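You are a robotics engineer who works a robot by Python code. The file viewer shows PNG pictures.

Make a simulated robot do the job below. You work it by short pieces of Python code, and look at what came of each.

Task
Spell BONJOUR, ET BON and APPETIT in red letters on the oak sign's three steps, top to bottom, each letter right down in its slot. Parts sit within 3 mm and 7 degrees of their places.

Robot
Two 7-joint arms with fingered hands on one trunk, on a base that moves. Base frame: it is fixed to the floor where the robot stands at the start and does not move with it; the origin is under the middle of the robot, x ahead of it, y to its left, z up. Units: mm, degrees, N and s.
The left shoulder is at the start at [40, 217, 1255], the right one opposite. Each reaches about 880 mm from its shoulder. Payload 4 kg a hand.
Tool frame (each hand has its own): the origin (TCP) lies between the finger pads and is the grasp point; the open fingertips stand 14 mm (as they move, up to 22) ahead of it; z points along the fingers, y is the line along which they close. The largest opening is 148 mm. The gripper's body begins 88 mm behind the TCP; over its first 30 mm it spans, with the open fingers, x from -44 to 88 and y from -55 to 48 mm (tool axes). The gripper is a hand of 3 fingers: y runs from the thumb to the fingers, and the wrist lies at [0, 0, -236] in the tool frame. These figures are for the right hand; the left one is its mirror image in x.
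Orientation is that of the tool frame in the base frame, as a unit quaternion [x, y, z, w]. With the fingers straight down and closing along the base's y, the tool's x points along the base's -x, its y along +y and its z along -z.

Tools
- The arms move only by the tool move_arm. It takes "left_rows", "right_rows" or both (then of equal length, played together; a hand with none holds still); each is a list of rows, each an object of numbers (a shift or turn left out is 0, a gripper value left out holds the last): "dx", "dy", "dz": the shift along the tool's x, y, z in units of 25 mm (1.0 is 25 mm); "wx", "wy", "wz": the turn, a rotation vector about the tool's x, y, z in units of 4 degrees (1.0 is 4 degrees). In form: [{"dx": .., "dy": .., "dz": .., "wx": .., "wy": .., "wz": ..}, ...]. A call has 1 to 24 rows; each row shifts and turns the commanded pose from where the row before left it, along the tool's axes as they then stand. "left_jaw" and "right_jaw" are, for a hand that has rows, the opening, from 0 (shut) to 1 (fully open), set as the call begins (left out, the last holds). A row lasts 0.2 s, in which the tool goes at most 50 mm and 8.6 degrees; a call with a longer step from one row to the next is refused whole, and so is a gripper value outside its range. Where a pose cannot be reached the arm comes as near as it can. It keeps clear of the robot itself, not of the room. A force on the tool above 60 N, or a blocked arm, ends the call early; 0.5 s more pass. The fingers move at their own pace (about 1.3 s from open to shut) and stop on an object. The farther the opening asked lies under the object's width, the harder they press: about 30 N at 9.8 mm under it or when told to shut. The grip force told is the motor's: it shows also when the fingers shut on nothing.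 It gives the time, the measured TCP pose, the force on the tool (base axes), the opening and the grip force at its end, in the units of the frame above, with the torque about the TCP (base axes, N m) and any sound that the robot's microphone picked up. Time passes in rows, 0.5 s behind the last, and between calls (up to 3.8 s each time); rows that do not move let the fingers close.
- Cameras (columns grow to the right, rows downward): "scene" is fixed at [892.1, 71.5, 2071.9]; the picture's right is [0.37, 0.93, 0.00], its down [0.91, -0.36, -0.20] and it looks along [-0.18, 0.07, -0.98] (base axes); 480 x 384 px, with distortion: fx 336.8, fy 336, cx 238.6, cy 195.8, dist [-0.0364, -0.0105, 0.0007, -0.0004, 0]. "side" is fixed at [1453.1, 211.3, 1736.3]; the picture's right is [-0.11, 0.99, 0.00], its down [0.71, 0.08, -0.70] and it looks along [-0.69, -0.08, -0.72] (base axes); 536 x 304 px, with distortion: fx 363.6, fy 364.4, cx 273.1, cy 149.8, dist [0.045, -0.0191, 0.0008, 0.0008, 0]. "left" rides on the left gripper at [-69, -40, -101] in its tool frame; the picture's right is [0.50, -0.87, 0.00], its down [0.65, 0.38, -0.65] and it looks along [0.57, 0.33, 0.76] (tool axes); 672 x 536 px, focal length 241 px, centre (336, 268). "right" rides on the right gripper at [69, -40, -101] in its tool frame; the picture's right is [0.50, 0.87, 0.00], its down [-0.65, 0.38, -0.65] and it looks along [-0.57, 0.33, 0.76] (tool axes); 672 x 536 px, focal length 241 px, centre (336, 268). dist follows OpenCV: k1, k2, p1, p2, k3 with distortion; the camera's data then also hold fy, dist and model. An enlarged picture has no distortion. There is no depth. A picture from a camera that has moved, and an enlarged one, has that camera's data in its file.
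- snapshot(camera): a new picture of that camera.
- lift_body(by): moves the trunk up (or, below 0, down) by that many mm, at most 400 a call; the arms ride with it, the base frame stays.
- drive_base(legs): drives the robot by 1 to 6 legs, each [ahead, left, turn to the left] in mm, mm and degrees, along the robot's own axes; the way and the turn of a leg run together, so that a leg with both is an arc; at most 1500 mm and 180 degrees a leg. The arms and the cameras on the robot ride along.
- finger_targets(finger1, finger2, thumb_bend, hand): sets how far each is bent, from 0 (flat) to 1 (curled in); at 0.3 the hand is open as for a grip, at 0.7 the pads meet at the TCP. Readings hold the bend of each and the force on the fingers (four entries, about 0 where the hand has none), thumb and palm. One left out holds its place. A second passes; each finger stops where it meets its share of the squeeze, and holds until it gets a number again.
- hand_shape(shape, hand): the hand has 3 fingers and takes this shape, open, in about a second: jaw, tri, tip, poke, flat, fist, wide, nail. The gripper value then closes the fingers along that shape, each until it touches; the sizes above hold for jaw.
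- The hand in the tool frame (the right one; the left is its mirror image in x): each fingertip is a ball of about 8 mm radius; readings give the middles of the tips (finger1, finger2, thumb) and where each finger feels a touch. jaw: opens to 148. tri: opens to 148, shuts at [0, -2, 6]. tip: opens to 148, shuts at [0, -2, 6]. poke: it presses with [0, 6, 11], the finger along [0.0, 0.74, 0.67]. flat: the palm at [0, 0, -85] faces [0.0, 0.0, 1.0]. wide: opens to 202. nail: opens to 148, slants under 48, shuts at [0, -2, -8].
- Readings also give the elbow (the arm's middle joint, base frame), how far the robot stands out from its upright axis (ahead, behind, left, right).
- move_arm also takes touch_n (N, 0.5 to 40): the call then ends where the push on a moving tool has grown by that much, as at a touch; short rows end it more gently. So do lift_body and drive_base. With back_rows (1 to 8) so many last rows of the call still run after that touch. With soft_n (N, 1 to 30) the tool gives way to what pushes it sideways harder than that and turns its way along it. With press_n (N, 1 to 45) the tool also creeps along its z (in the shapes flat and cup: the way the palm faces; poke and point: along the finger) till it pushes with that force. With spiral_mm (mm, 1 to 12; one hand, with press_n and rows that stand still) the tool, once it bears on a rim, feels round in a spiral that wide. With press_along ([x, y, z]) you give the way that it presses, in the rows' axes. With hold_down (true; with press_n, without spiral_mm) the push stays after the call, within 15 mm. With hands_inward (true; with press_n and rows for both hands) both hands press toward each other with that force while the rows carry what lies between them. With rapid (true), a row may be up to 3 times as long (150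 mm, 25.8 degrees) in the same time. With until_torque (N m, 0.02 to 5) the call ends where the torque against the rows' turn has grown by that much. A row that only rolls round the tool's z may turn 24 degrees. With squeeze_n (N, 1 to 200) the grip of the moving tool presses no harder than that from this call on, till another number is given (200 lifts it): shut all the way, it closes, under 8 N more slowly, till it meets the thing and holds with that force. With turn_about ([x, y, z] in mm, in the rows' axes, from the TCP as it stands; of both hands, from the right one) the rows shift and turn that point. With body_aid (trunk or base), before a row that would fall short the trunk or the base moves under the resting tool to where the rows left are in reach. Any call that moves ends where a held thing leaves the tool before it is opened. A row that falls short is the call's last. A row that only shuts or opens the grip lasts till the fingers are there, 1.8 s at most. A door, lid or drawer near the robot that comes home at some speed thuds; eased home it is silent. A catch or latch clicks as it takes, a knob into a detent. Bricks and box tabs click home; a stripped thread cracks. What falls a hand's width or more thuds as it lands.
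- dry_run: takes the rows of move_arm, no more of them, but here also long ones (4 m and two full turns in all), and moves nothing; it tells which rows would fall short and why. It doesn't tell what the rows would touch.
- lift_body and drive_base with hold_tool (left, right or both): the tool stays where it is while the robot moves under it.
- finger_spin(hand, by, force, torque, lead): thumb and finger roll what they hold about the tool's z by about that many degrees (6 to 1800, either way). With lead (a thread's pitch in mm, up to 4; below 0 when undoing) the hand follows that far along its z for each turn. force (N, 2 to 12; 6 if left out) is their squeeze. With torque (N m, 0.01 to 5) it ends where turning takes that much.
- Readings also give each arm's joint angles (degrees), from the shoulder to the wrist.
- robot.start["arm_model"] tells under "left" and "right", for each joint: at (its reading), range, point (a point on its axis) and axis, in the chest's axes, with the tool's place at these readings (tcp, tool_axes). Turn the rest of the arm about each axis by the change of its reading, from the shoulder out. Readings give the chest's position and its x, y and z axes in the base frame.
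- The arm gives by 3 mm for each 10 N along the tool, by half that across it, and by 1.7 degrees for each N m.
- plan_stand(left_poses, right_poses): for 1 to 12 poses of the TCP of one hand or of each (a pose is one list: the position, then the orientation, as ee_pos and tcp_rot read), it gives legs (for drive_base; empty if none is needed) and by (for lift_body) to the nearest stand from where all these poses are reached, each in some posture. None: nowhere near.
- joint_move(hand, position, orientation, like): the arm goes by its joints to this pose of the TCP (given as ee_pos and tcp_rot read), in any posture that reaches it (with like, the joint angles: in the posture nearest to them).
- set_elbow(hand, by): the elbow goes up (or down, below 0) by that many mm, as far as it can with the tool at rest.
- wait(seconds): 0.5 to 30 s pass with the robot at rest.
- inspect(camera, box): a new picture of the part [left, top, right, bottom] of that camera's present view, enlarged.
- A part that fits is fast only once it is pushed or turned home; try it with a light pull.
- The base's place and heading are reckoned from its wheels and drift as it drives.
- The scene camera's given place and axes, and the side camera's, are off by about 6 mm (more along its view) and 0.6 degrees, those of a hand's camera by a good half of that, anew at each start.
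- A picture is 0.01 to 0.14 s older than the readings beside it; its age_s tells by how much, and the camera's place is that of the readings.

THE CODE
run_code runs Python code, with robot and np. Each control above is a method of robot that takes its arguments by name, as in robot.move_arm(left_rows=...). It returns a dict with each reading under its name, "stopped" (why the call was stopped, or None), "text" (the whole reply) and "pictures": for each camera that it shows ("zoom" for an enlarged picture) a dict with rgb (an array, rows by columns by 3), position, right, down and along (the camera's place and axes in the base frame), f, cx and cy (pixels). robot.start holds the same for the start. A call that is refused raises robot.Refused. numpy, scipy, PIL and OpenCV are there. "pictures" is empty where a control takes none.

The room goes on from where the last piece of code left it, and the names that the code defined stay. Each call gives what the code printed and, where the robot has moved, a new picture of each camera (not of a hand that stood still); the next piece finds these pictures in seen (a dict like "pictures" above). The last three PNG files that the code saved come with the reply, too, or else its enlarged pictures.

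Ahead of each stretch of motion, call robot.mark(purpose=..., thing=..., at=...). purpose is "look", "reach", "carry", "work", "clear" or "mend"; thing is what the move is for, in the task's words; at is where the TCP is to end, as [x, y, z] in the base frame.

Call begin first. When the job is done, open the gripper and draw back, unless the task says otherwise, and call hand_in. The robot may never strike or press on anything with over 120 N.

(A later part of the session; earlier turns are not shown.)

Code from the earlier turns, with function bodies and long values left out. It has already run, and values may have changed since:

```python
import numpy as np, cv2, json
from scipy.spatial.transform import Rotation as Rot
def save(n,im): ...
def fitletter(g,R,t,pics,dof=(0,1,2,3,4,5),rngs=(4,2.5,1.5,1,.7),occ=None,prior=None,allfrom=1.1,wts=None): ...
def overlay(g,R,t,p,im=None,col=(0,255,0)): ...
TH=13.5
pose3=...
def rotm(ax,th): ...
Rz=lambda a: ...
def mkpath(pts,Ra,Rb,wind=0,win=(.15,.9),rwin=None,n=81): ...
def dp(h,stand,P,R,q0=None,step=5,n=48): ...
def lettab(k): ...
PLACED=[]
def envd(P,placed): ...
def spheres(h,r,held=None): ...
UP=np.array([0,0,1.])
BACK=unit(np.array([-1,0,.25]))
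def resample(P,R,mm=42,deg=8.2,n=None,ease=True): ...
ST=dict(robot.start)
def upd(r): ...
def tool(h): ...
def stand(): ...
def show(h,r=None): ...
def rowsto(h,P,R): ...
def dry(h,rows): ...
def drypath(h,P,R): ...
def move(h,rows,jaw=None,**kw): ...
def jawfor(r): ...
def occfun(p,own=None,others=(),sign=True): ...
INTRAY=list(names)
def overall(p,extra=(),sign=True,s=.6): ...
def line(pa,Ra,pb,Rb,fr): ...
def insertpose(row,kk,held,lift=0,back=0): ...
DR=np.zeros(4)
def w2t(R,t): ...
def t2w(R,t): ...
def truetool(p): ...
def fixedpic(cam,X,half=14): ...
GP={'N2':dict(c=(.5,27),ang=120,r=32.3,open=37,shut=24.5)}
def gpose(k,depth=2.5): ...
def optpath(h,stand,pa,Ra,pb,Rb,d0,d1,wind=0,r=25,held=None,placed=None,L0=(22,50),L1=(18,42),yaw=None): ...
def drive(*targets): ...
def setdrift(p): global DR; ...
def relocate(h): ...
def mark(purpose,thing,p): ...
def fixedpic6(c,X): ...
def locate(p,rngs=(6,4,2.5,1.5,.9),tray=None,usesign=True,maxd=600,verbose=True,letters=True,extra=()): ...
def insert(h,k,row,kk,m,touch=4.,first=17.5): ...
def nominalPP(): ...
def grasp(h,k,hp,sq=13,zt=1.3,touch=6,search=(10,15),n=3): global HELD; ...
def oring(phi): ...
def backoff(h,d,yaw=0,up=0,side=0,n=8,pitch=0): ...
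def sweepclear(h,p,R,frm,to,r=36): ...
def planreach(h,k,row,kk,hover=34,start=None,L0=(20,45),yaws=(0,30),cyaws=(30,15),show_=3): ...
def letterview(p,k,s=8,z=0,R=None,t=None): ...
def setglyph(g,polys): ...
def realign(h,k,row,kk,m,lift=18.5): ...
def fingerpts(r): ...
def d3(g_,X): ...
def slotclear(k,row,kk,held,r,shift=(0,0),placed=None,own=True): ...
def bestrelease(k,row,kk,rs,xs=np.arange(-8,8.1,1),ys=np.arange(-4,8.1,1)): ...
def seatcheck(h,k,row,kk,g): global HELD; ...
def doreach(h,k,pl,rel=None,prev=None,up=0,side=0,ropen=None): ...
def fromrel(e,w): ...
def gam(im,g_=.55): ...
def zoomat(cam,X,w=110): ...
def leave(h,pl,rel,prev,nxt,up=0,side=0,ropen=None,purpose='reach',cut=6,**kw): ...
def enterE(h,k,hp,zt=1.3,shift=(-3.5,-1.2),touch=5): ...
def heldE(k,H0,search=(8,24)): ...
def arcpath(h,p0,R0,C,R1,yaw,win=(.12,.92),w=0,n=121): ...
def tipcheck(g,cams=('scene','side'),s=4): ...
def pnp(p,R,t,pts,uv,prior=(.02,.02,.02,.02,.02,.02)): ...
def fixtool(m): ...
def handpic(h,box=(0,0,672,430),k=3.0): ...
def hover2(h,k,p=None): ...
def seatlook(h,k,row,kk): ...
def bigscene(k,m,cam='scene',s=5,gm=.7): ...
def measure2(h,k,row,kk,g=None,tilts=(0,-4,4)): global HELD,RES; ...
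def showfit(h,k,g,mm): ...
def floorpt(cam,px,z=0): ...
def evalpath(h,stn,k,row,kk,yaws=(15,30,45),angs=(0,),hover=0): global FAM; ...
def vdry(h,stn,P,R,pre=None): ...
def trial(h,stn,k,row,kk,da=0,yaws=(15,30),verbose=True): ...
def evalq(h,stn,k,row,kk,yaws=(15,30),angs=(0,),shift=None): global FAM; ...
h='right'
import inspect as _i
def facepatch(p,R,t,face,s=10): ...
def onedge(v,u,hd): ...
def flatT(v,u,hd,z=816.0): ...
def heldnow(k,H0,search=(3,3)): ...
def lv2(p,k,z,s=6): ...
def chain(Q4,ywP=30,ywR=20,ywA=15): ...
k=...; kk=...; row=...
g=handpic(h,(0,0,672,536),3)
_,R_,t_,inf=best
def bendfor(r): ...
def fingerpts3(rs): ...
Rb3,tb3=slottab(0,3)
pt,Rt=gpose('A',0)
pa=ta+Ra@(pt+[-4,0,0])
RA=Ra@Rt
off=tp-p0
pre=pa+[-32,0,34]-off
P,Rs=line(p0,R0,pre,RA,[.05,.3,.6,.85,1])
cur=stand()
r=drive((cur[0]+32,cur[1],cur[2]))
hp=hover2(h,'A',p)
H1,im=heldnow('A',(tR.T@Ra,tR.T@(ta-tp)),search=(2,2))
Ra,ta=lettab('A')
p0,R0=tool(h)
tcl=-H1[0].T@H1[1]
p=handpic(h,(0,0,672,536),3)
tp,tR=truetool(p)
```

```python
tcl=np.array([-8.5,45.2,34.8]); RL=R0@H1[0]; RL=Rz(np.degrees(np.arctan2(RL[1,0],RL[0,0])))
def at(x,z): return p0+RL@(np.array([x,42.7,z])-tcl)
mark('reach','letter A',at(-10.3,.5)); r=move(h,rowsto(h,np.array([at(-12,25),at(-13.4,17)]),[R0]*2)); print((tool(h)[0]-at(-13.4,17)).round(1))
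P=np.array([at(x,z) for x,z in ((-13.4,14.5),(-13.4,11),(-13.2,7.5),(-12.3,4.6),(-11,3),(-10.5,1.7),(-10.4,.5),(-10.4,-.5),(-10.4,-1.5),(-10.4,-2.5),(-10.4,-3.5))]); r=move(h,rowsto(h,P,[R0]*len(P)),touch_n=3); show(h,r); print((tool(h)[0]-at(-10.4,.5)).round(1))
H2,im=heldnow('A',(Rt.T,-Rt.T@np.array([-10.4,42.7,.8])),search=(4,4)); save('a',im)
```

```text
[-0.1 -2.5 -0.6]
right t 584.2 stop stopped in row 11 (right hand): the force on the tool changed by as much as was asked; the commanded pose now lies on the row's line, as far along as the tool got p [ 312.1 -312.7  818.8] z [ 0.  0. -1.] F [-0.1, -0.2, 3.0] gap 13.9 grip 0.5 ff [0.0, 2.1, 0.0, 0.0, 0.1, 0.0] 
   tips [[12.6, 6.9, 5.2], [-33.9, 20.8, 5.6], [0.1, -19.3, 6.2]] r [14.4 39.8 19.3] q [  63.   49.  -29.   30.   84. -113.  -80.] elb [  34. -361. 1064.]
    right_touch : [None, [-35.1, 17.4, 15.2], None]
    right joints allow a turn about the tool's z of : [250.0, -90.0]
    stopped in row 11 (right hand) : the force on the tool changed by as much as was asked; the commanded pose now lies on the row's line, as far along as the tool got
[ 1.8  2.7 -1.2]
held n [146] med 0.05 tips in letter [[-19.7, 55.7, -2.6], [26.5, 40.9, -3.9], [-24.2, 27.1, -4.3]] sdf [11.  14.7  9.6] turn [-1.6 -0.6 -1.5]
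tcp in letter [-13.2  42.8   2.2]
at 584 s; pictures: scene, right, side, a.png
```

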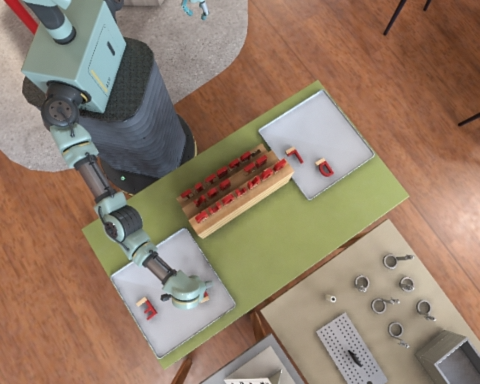

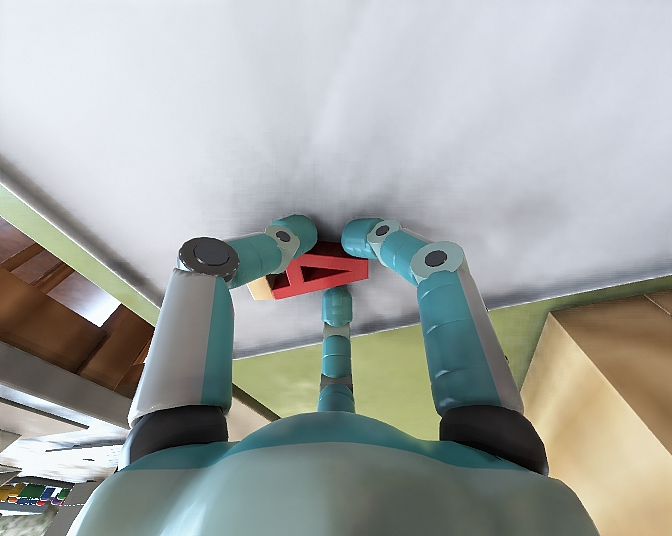

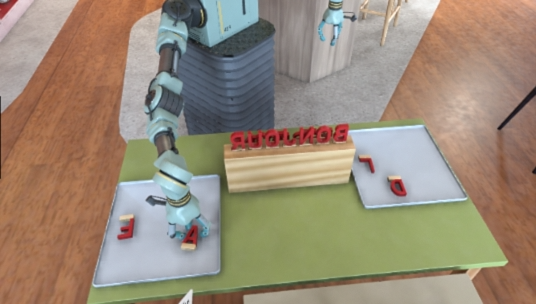

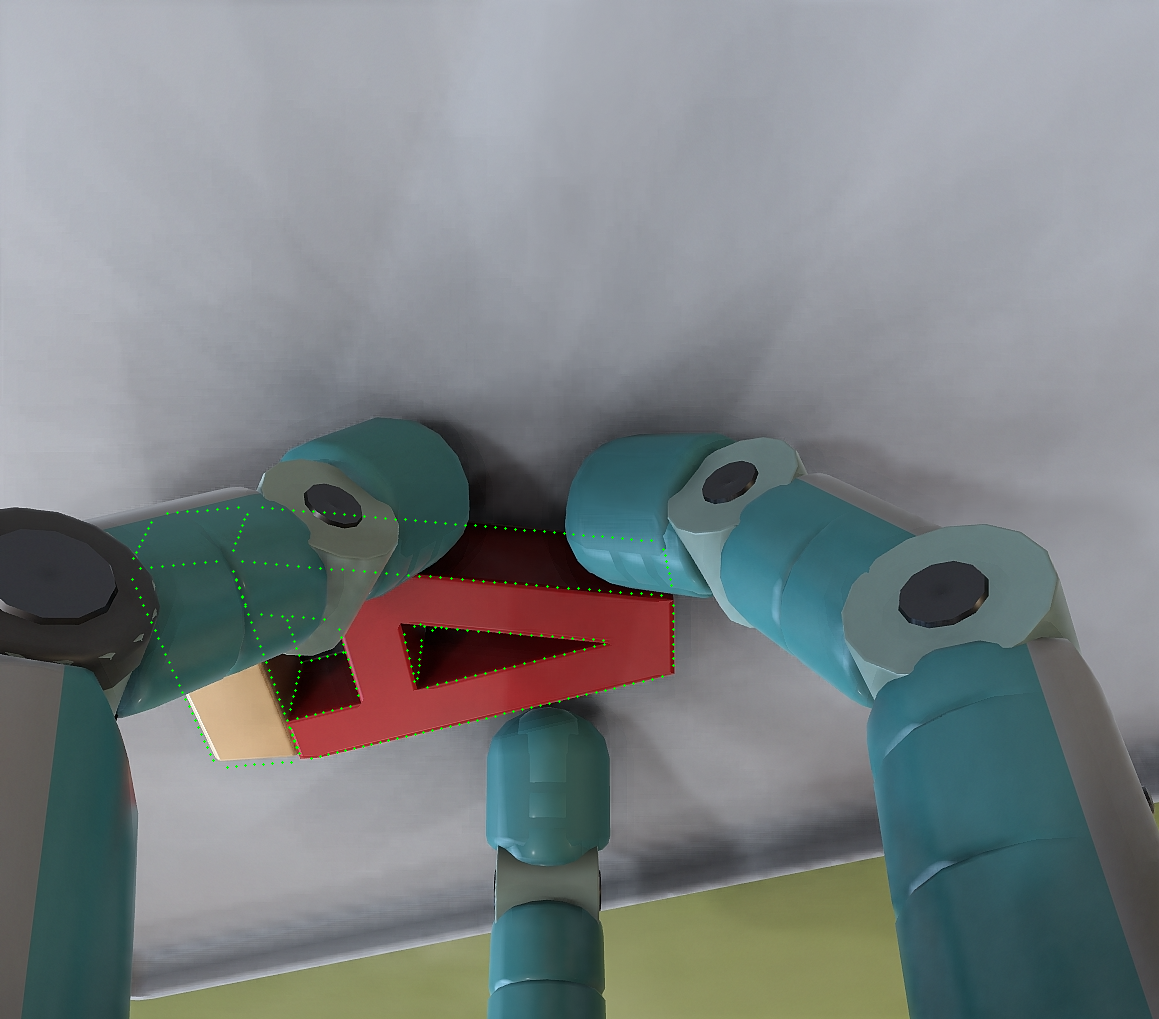

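```python
mark('work','letter A',tool(h)[0]); r=upd(robot.finger_targets(finger2=bendfor(19),hand=h)); show(h,r); print(ST['right_bend'])
H3,im=heldnow('A',(Rt.T,-Rt.T@np.array([-8,42.7,1.5])),search=(5,6)); save('a',im)
```

```text
right t 585.4 stop None p [ 311.  -312.2  819.8] z [ 0.  0. -1.] F [-0.2, 0.3, 3.1] gap 12.8 grip 1.3 ff [0.1, 3.6, 0.0, 0.1, 0.0, 0.0] 
   tips [[12.6, 6.9, 5.2], [-33.0, 17.5, 7.1], [0.0, -19.5, 6.2]] r [14.4 37.4 19.5] q [  63.   49.  -29.   30.   85. -113.  -79.] elb [  32. -364. 1063.]
    left_mean force : [-0.06, -0.21, 0.0]
    right_mean force : [-0.41, 1.03, 3.16]
    right_touch : [None, [-31.7, 20.9, 17.4], None]
[0.67, 0.54, 0.64]
held n [139] med 0.06 tips in letter [[-20.9, 55.9, -1.4], [23.0, 39.6, -4.0], [-25.0, 26.9, -3.2]] sdf [12.2 10.9 10.3] turn [-1.7 -0.3 -2.5]
tcp in letter [-14.2  43.    3.4]
at 585 s; pictures: scene, side, a.png
```

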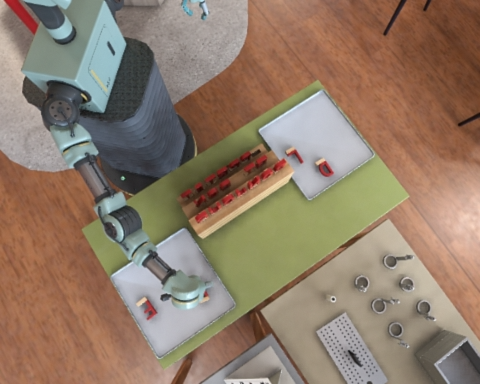

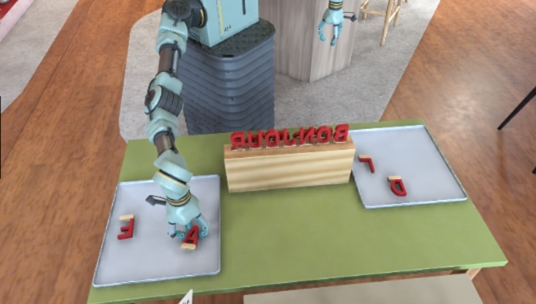

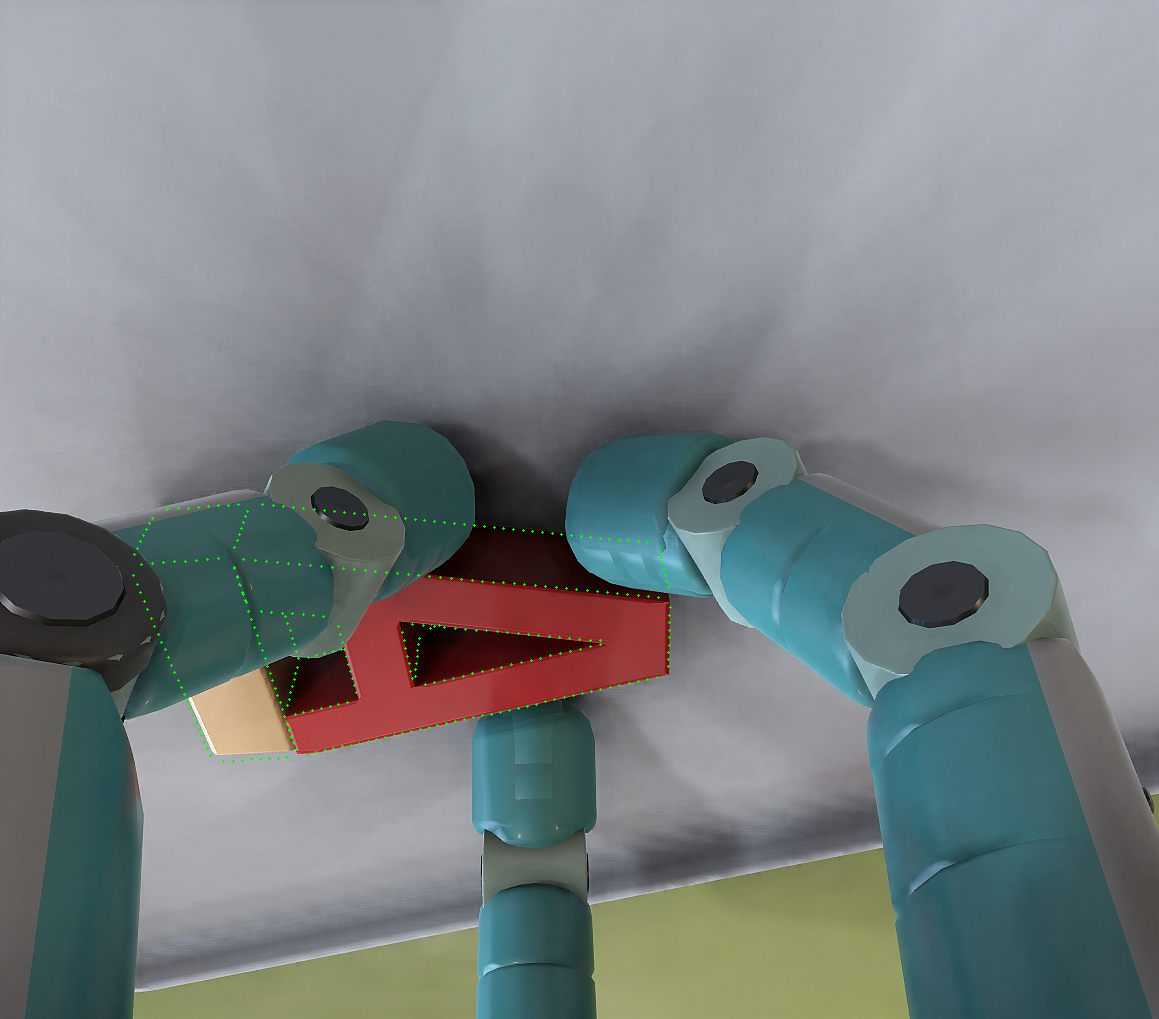

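```python
p1,R1=tool(h); ax=RL[:,1]; piv=p1+R1@np.array([6.3,-6.3,5.7]); M=rotm(ax,np.radians(-3.)); t2=R1@np.array([-33,17.5,7.1])+p1
if (piv+M@(t2-piv))[2]<t2[2]: M=M.T
pn=piv+M@(p1-piv)+RL@[2.2,-.3,-.6]; print('f2 rises',((piv+M@(t2-piv))-t2).round(1))
P,Rs=line(p1,R1,pn,M@R1,[.5,1,1]); r=move(h,rowsto(h,P,Rs),squeeze_n=21,touch_n=6); show(h,r); print(ST['right_bend'])
H3,im=heldnow('A',(Rt.T,-Rt.T@np.array([-10,42.7,1.5])),search=(5,6)); save('a',im)
```

```text
f2 rises [0.  0.  2.4]
right t 586.5 stop None p [ 313.4 -312.3  818.1] z [ 0.02  0.04 -1.  ] F [-0.8, 0.3, 1.8] gap 13.9 grip 0.6 ff [0.0, 0.1, 0.1, 0.1, 1.4, 0.1] 
   tips [[12.6, 6.9, 5.2], [-30.8, 17.2, 6.9], [0.0, -20.1, 5.6]] r [14.4 35.3 20.1] q [  61.   50.  -28.   32.   87. -112.  -80.] elb [  32. -374. 1061.]
    right_touch : [None, None, [4.6, -21.2, 14.1]]
    right joints allow a turn about the tool's z of : [250.0, -90.0]
[0.67, 0.55, 0.63]
held n [135] med 0.09 tips in letter [[-20.2, 55.5, -2.9], [21.7, 40.1, -2.9], [-24.6, 26.0, -4.3]] sdf [11.5  9.8  9.7] turn [-1.6  3.  -2.4]
tcp in letter [-13.8  42.6   2.3]
at 587 s; pictures: scene, side, a.png
```

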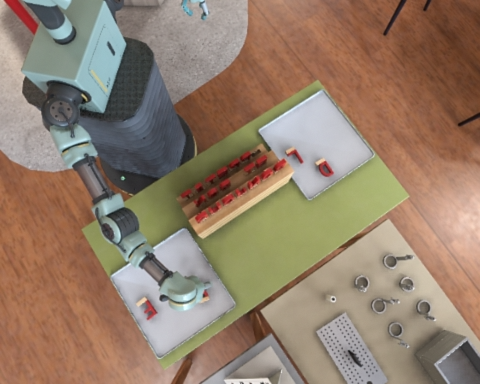

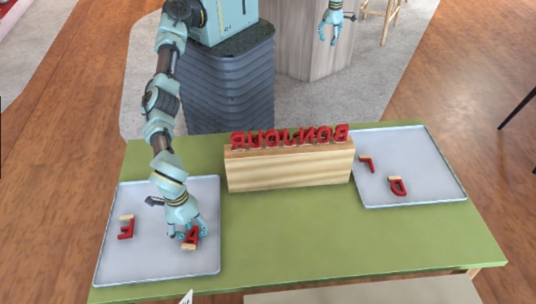

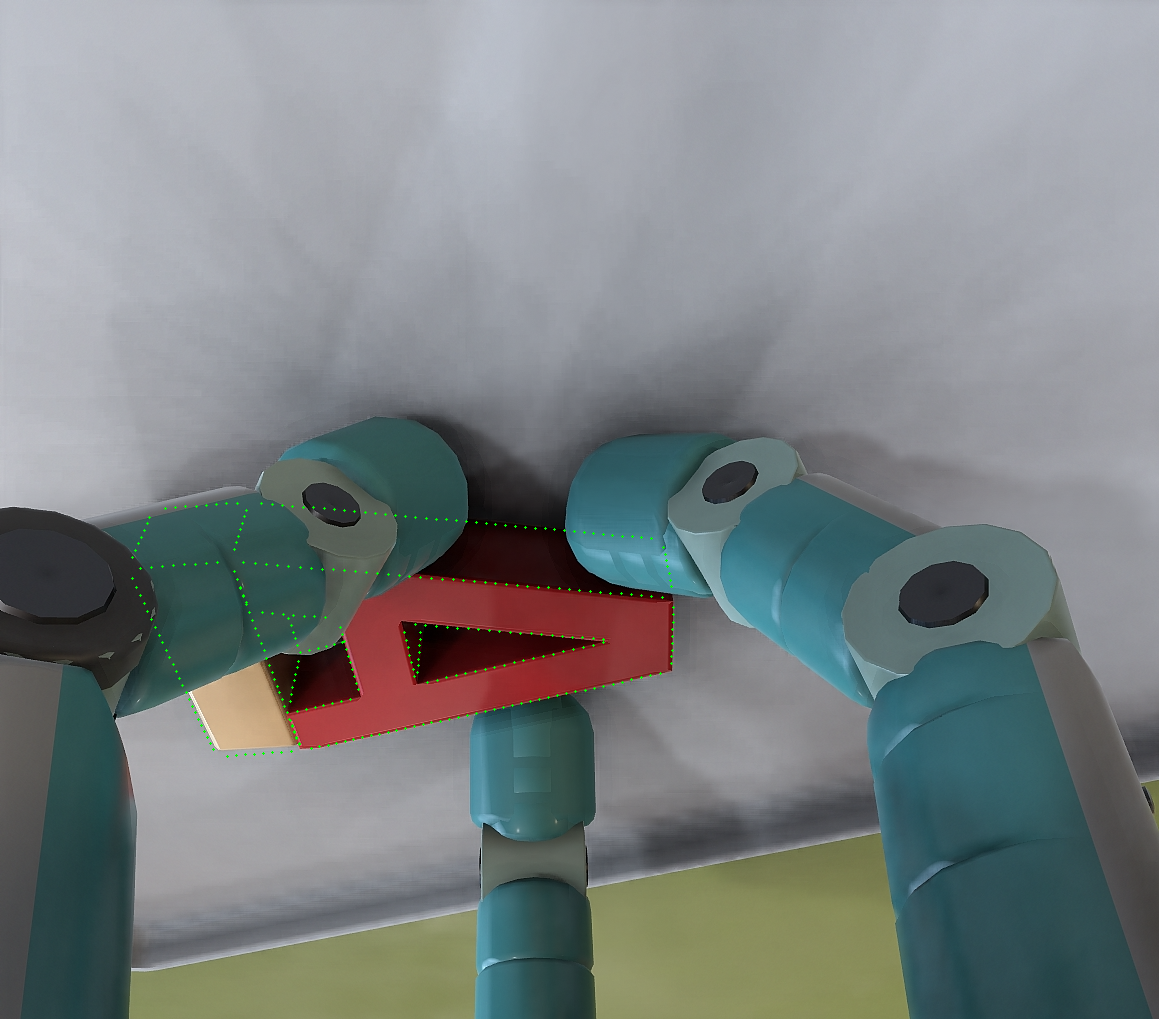

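```python
r=upd(robot.finger_targets(finger2=bendfor(20),hand=h)); show(h,r); print(ST['right_bend'])
H3,im=heldnow('A',H3,search=(5,6)); save('a',im)
```

```text
right t 587.8 stop None p [ 313.3 -312.3  818.5] z [ 0.01  0.05 -1.  ] F [0.3, -0.6, 1.7] gap 13.6 grip 7.3 ff [4.5, 6.5, 0.0, 0.0, 2.9, 0.1] 
   tips [[13.4, 7.3, 6.1], [-22.9, 14.9, 8.8], [-0.7, -19.3, 4.5]] r [15.3 27.3 19.3] q [  61.   50.  -28.   32.   87. -112.  -80.] elb [  32. -374. 1061.]
    left_mean force : [0.01, 0.0, 0.02]
    right_mean force : [0.27, 0.03, 1.63]
    right_touch : [[7.9, 9.2, 7.5], [-18.4, 9.9, 7.1], [-5.9, -16.0, 6.4]]
[0.66, 0.59, 0.63]
held n [133] med 0.06 tips in letter [[-18.5, 57.3, -1.2], [14.7, 40.6, -3.2], [-24.2, 27.7, -0.6]] sdf [10.2  3.   9.7] turn [-0.1 -1.1  5.1]
tcp in letter [-12.8  43.    4.7]
at 588 s; pictures: scene, side, a.png
```

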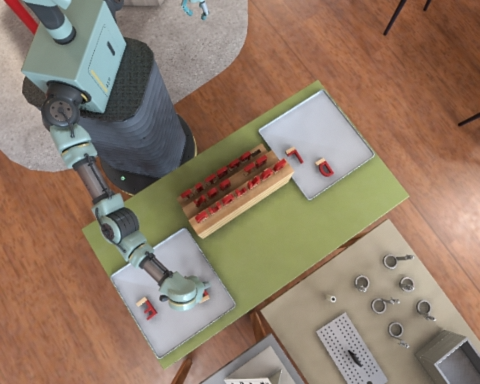

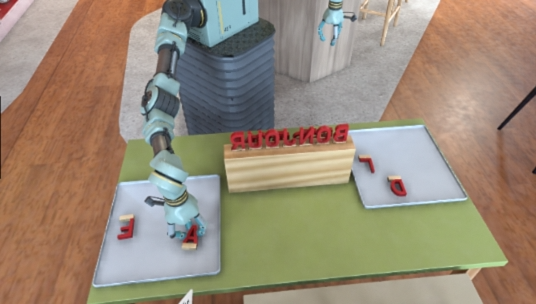

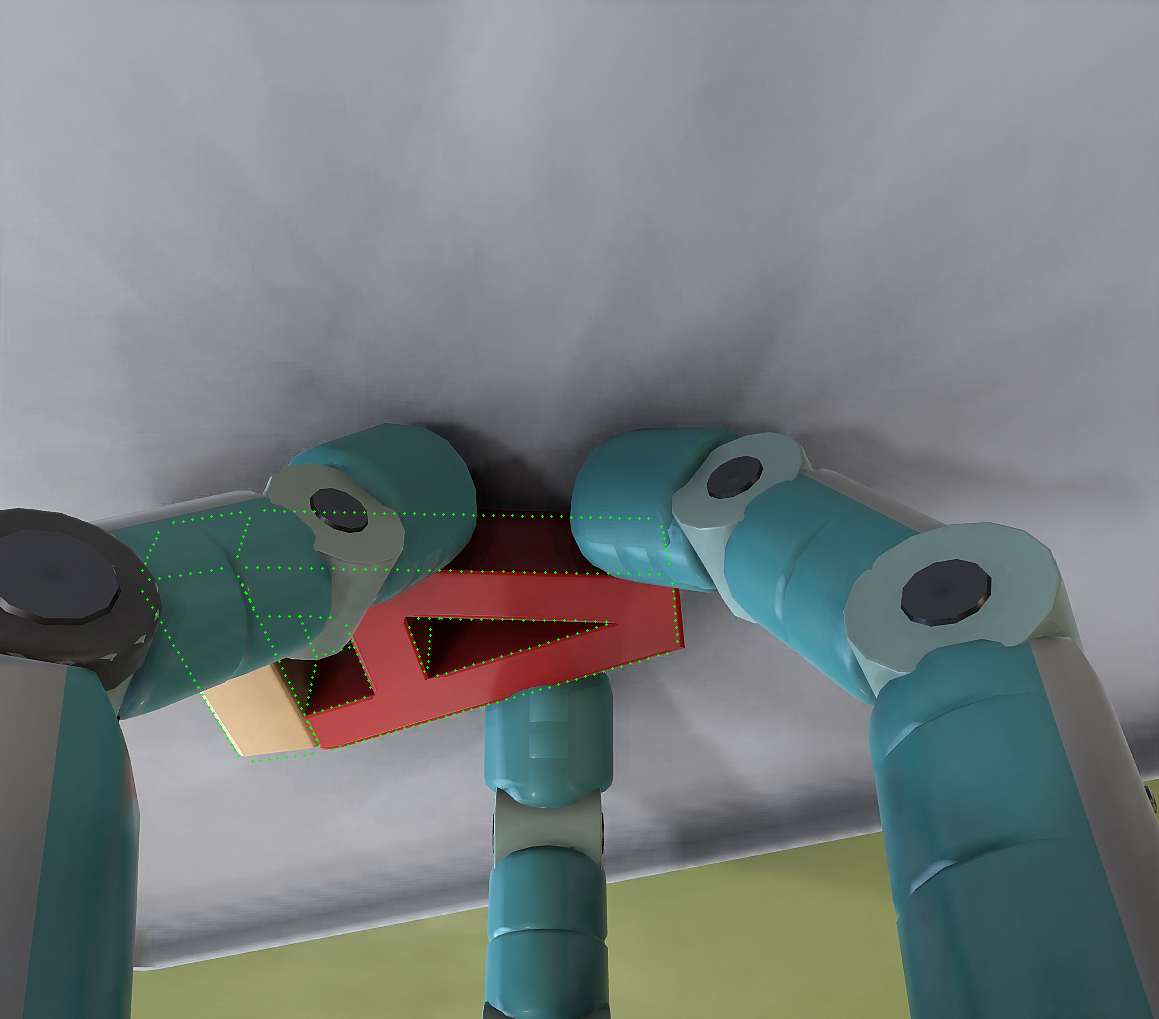

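```python
g0=handpic(h,(220,200,420,320),6); p1,R1=tool(h); mark('carry','letter A',tb3+Rb3@np.array([-9,43,0])+[0,0,2])
r=move(h,rowsto(h,np.array([p1+[0,0,z] for z in (2.5,8,14,20)]),[R1]*4)); show(h,r); print(ST['right_bend'])
g1=handpic(h,(220,200,420,320),6); H4,im=heldnow('A',H3,search=(2,3))
def redm(g): a=g['rgb'].astype(float); return ((a[...,0]>1.6*a[...,1])&(a[...,0]>70)).astype(np.uint8)*255
save('a',np.hstack([g1['rgb'],np.dstack([redm(g0),redm(g1),redm(g1)])])[::2,::2])
```

```text
right t 589.1 stop None p [ 311.9 -311.   839.5] z [ 0.02  0.04 -1.  ] F [0.0, 0.3, 0.2] gap 13.7 grip 6.5 ff [3.7, 6.4, 0.0, 0.0, 3.1, 0.0] 
   tips [[12.2, 8.0, 6.9], [-22.9, 14.9, 8.8], [-0.2, -18.0, 4.6]] r [14.6 27.3 18. ] q [  62.   51.  -27.   35.   89. -117.  -76.] elb [  31. -381. 1067.]
    right_touch : [[6.9, 10.4, 7.2], [-20.0, 11.0, 6.8], [-5.5, -15.5, 5.2]]
    right joints allow a turn about the tool's z of : [250.0, -90.0]
[0.66, 0.59, 0.63]
held n [105] med 0.09 tips in letter [[-13.7, 56.6, -2.5], [17.4, 39.6, -7.8], [-20.2, 28.6, 1.1]] sdf [5.3 5.5 6. ] turn [ 2.5 -8.7  0.5]
tcp in letter [-8.6 42.8  4.1]
at 589 s; pictures: scene, right, side, a.png
```

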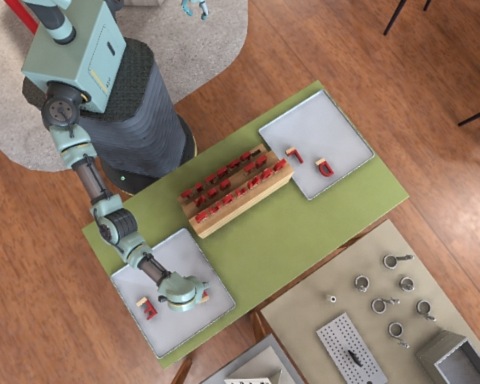

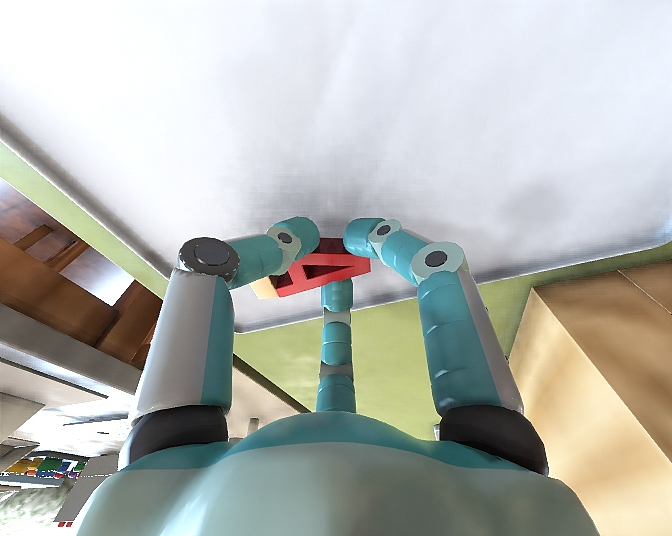

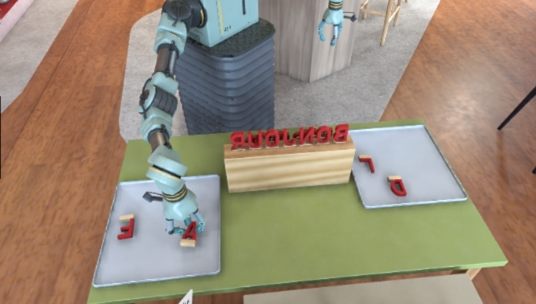

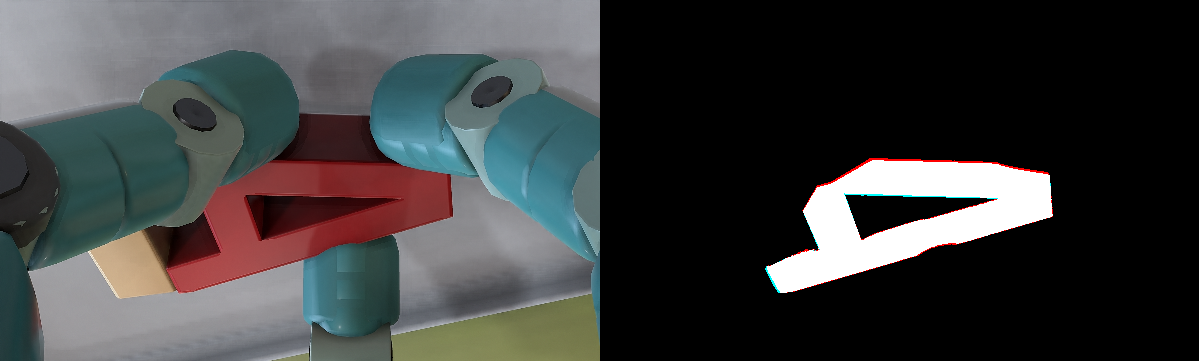

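```python
r=upd(robot.wait(seconds=2)); show(h,r); g2=handpic(h,(220,200,420,320),6)
a1,a2=[g_['rgb'].astype(np.float32).mean(2) for g_ in (g1,g2)]
for nm,(x0,y0,x1,y1) in dict(apex=(840,300,940,460),foot=(170,490,420,610),hole=(470,370,820,500),f1=(730,100,1000,300),th=(300,100,600,300)).items():
    print(nm,np.round(cv2.phaseCorrelate(a1[y0:y1,x0:x1].copy(),a2[y0:y1,x0:x1].copy(),cv2.createHanningWindow((x1-x0,y1-y0),cv2.CV_32F))[0],2),end=' ')
g=handpic(h,(0,0,672,536),3); g['dr']=DR.copy(); g['nz']=p['nz'].copy(); tp,tR=truetool(g); m0=(tR@H3[0],tp+tR@H3[1]); Rw,tw=t2w(*m0); ps=[fixedpic(c_,tw+Rw@[0,15,0]) for c_ in ('scene','side')]
tRw,tpw=t2w(tR,tp); oc=occfun(dict(tool=(tpw,tRw),tips=g['tips'],dr=np.zeros(4)),None,[],True)
for dz in (0,2.5,5):
    R_2,t_2,inf=fitletter('A',Rw,tw+Rw@[-.7*dz,0,dz],[g]+ps,rngs=(3,2,1.2,.8),occ=oc,prior=[.05]*6); mm=w2t(R_2,t_2); Hx=(tR.T@mm[0],tR.T@(mm[1]-tp))
    print('\n',inf['n'],round(inf['med'],2),'tcp',(-Hx[0].T@Hx[1]).round(1),'tips',((np.array(ST[h+'_fingertips'])-Hx[1])@Hx[0]).round(1).tolist(),'normal',mm[0][:,2].round(2),end='')
save('a',np.hstack([cv2.resize(overlay('A',R_2,t_2,p_),(800,800)) for p_ in ps])); save('b',overlay('A',R_2,t_2,g)[600:1000,650:1250])
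```

```text
right t 591.1 stop None p [ 311.5 -311.2  840. ] z [ 0.01  0.05 -1.  ] F [0.2, -0.1, -0.9] gap 13.7 grip 6.6 ff [3.6, 6.4, 0.0, 0.0, 3.0, 0.0] 
   tips [[12.2, 8.0, 6.9], [-22.9, 14.9, 8.8], [-0.2, -18.0, 4.6]] r [14.6 27.3 18. ] q [  62.   51.  -27.   36.   89. -117.  -76.] elb [  32. -380. 1066.]
    left_mean force : [0.22, 0.22, 0.15]
    right_mean force : [-0.02, -0.1, -0.28]
    right_touch : [[6.9, 9.7, 6.7], [-20.4, 10.8, 6.4], [-5.9, -16.4, 4.5]]
apex [-0.02  0.06] foot [-0.01 -0.03] hole [-0.05  0.53] f1 [0.01 0.02] th [-0.   -0.02] 
 [125, 121, 245] 0.23 tcp [-11.7  43.2   2. ] tips [[-15.3, 57.3, -5.0], [16.3, 40.4, -3.8], [-22.3, 29.2, -4.2]] normal [-0.02  0.07  1.  ]
 [120, 121, 248] 0.23 tcp [-11.7  43.2   2. ] tips [[-15.4, 57.3, -4.9], [16.3, 40.5, -3.8], [-22.3, 29.3, -4.1]] normal [-0.02  0.07  1.  ]
 [122, 121, 247] 0.25 tcp [-11.7  43.2   2. ] tips [[-15.4, 57.3, -4.9], [16.3, 40.5, -3.8], [-22.3, 29.2, -4.2]] normal [-0.02  0.07  1.  ]
at 591 s; pictures: scene, side, a.png, b.png
```

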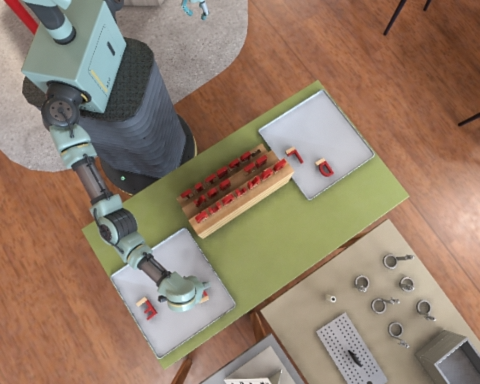

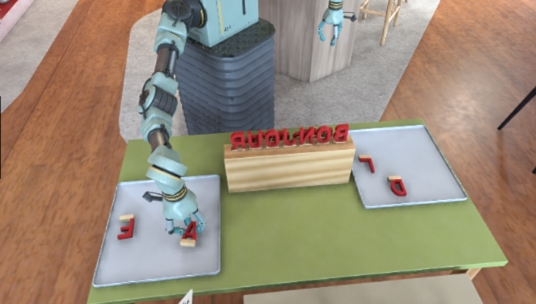

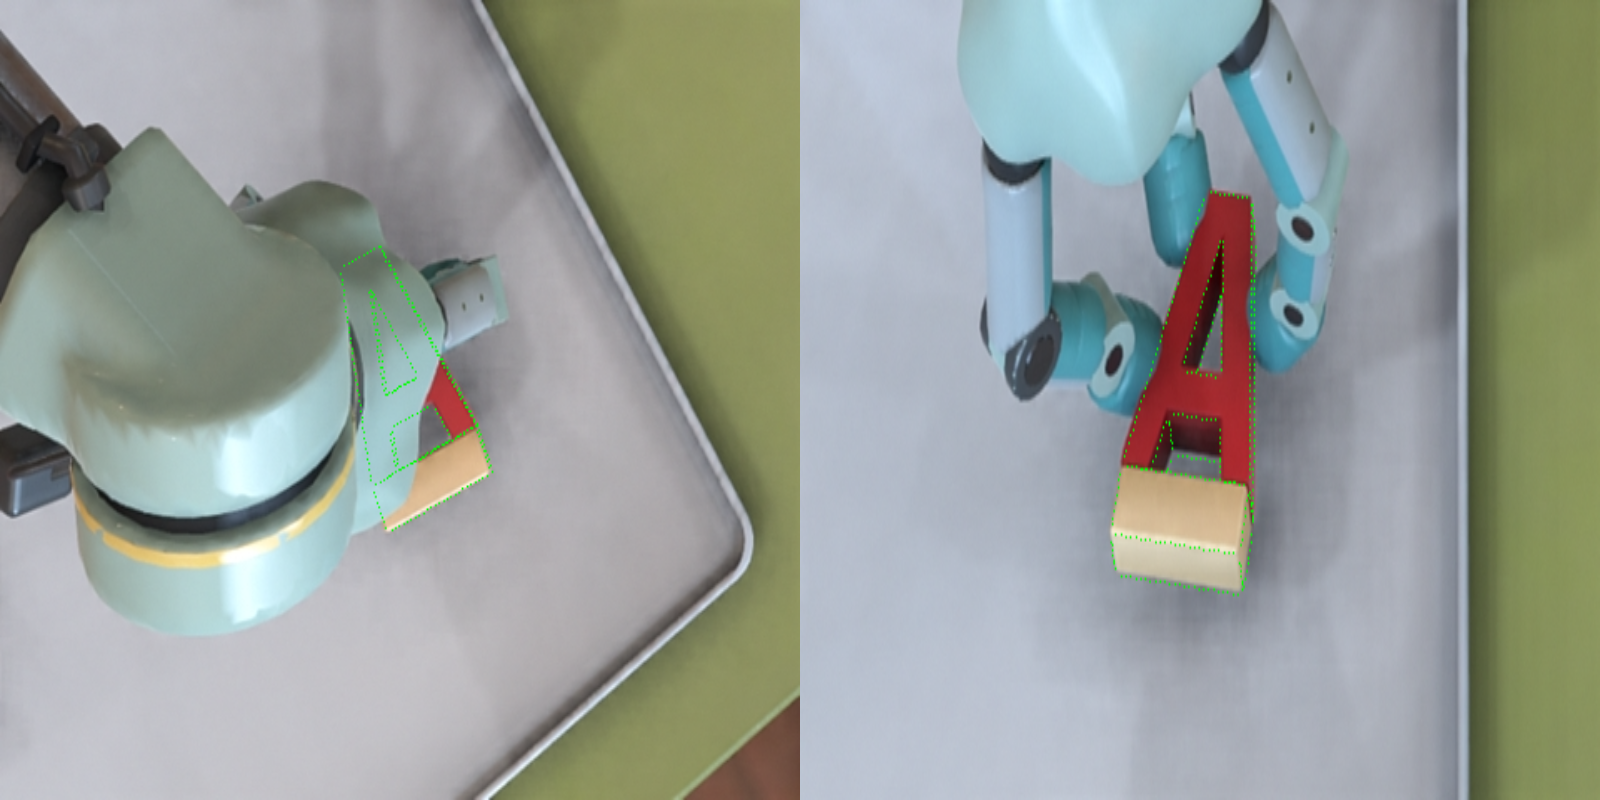

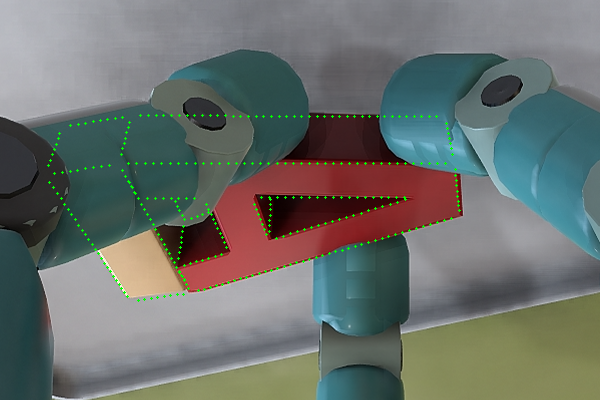

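```python
HELD=Hx; Rl,tl=HELD; INTRAY.remove('A'); p0,R0=tool(h); pb,Rb_=insertpose(row,kk,HELD,lift=26); pb=pb+[-2,3,0]; stn=stand(); q0=np.array(ST[h+'_joint angles']); print(pb.round(),Rb_[:,2].round(2))
F,Rr_=fingerpts3([14.6,27.3,18]); F[1]+=np.linspace(1,0,9)[:,None]*[0,0,2.8]; X=(F-tl)@Rl
for z in (24,12,0): print(z,'P1',(d3('P',X+[-51,z,0])-Rr_).min(1).round(1),'step',(np.hypot(np.maximum(X[...,1]+z+2,0),np.maximum(X[...,2]-(21-TH/2),0))-Rr_).min(1).round(1))
r2=mkpath([p0,pb],R0,Rb_,0,n=2)[2]; w=min((-1,0,1),key=lambda w:abs(r2+360*w+195))
for yw in (20,12,28):
    pl=optpath(h,stn,p0,R0,pb,Rb_,UP,BACK,w,r=27,held=(-Rl.T@tl,Rl.T),yaw=yw); d=dp(h,stn,pl['P'],pl['R'],q0=q0,step=10); Pr,Rr=resample(pl['P'],pl['R'],mm=30,deg=7.2)
    a=resample(pl['P'],pl['R'],n=21,ease=False); dd=dry(h,rowsto(h,np.vstack([a[0],pb+[-3,-3,-8],pb+[5,-5,-27]]),list(a[1])+[Rb_]*2))
    print(yw,'roll %d viol %.0f n %d'%(pl['roll'],pl['viol'],len(Pr)),d and (round(d['m']),round(d['jump']),d['q'][-1].round()),dd,drypath(h,pl['P'],pl['R']))
    if dd is None and d: break
SP,SR=spheres(h,27,(-Rl.T@tl,Rl.T)); print([round(float((envd(P_+SP@R_.T,PLACED)-SR).min())) for P_,R_ in zip(Pr,Rr)]); print(Pr.round().astype(int).tolist())
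```

```text
[ 10. 168. 900.] [ 0.99 -0.11  0.03]
24 P1 [43.4  2.2 40.8] step [74.7 51.7 24.3]
12 P1 [39.8  2.  40.8] step [62.7 39.9 13.9]
0 P1 [38.9  2.  40.8] step [50.7 28.1  3.5]
20 roll -186 viol 3 n 37 (6, 14, array([  77.,  -14., -130.,   55.,   95., -154., -124.])) None None
[17, 42, 57, 69, 79, 81, 73, 70, 71, 59, 45, 36, 32, 29, 25, 26, 25, 27, 27, 36, 33, 34, 32, 31, 31, 33, 36, 44, 37, 32, 28, 24, 22, 19, 17, 12, 8]
[[311, -311, 855], [304, -311, 880], [291, -312, 896], [279, -312, 908], [267, -312, 918], [255, -312, 928], [243, -311, 937], [230, -309, 945], [218, -307, 953], [206, -305, 961], [193, -301, 968], [181, -296, 975], [168, -290, 981], [156, -283, 987], [143, -274, 992], [130, -263, 996], [118, -250, 1000], [105, -235, 1003], [92, -218, 1005], [79, -198, 1005], [67, -175, 1005], [54, -148, 1003], [44, -121, 999], [34, -94, 994], [25, -66, 989], [17, -38, 982], [10, -10, 975], [3, 17, 967], [-3, 42, 959], [-8, 64, 951], [-12, 85, 944], [-16, 104, 936], [-18, 121, 929], [-20, 138, 921], [-18, 154, 913], [-4, 167, 904], [10, 168, 900]]
at 591 s; pictures: scene, side
```

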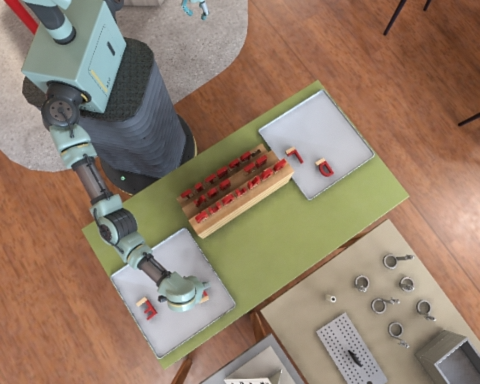

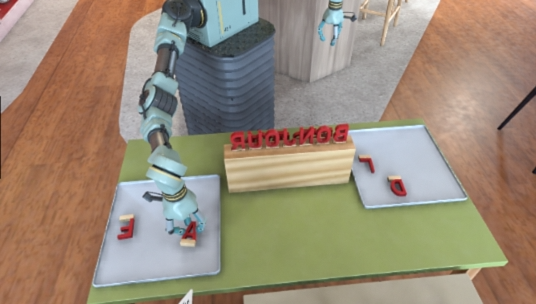

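```python
PURP=None; rows=rowsto(h,Pr,Rr); mark('carry','letter A',insertpose(row,kk,HELD,lift=2)[0]); r=move(h,rows[:13]); show(h,r)
def shiftcheck(ga,gb):
    a1,a2=[g_['rgb'].astype(np.float32) for g_ in (ga,gb)]; a1,a2=[cv2.GaussianBlur((a[...,0]-a[...,1])/(a.sum(2)+30),(0,0),2) for a in (a1,a2)]; o_={}
    for nm,(x0,y0,x1,y1) in dict(apex=(840,300,940,460),leg=(290,490,460,610),hole=(470,370,820,500)).items():
        o_[nm]=np.round(cv2.phaseCorrelate(a1[y0:y1,x0:x1].copy(),a2[y0:y1,x0:x1].copy(),cv2.createHanningWindow((x1-x0,y1-y0),cv2.CV_32F))[0],1)
    print(o_); return max(np.abs(v).max() for v in o_.values())
g3=handpic(h,(220,200,420,320),6); s_=shiftcheck(g2,g3); save('c',np.hstack([g3['rgb'],np.dstack([redm(g2),redm(g3),redm(g3)])])[::2,::2])
if r['stopped'] is None and s_<6 and ST[h+'_finger forces'][1]>5:
    r=move(h,rows[13:]); show(h,r)
    if not r['stopped']:
        g4=handpic(h,(220,200,420,320),6); shiftcheck(g2,g4); g,m=measure2(h,k,row,kk)
```

```text
right t 594.8 stop None p [ 169.3 -290.4  979.6] z [ 0.13  0.06 -0.99] F [-1.5, 0.1, 0.4] gap 13.6 grip 6.6 ff [3.5, 6.3, 0.0, 0.0, 3.1, 0.1] 
   tips [[12.2, 8.0, 6.9], [-22.9, 14.9, 8.8], [-0.2, -18.0, 4.6]] r [14.6 27.3 18. ] q [  45.   74.  -22.  101.  132. -141.  -98.] elb [  -7. -515. 1096.]
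    right_touch : [[7.8, 10.2, 5.8], [-19.9, 11.1, 7.5], [-5.2, -15.0, 4.7]]
    right joints allow a turn about the tool's z of : [280.0, -90.0]
{'apex': array([-3.1,  1.1]), 'leg': array([-4.4, -1.6]), 'hole': array([-0.6,  1.4])}
right t 600.5 stop None p [  9.7 168.1 899. ] z [ 0.99 -0.11  0.03] F [0.0, 0.2, -0.9] gap 13.6 grip 5.9 ff [3.3, 5.8, 0.1, 0.0, 2.8, 0.0] 
   tips [[12.2, 8.0, 6.9], [-22.9, 14.9, 8.8], [-0.2, -18.0, 4.6]] r [14.6 27.3 18. ] q [  77.  -14. -131.   58.   98. -157. -120.] elb [-155.  -25. 1064.]
    right_touch : [[5.8, 9.8, 7.8], [-19.1, 9.3, 6.1], [-6.3, -14.7, 5.3]]
    right joints allow a turn about the tool's z of : [290.0, -50.0]
{'apex': array([-9.,  3.]), 'leg': array([-10.7,  -4.1]), 'hole': array([ -4.1, -14.2])}
locate [ 1.45 -0.54 -0.83  0.26 -0.05  0.02] med 0.125 [('L', 73), ('B2', 110), ('O3', 96), ('R', 23), ('O1', 18), ('B1', 40), ('N1', 83), ('T2', 19), ('O2', 21), ('E1', 66), ('E2', 69), ('P2', 20), ('P1', 51)] 264
as held [array([-1.8,  4.8, 24.7]), array([ 0.2, -0.1,  0.5])]
  fit [array([-3.2,  8.4, 24.9]), array([ 2.2, -0.1, -0.5])] [93, 94, 22] 0.15
  fit [array([-3.2,  8.3, 24.9]), array([ 2.1, -0.1, -0.2])] [94, 100, 22] 0.17
  fit [array([-3.1,  8.5, 24.9]), array([ 2.3, -0.1, -0.6])] [93, 102, 21] 0.13
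best  [array([-3.1,  8.5, 24.9]), array([ 2.3, -0.1, -0.6])]
at 601 s; pictures: scene, right, side, c.png, a.png, b.png
```

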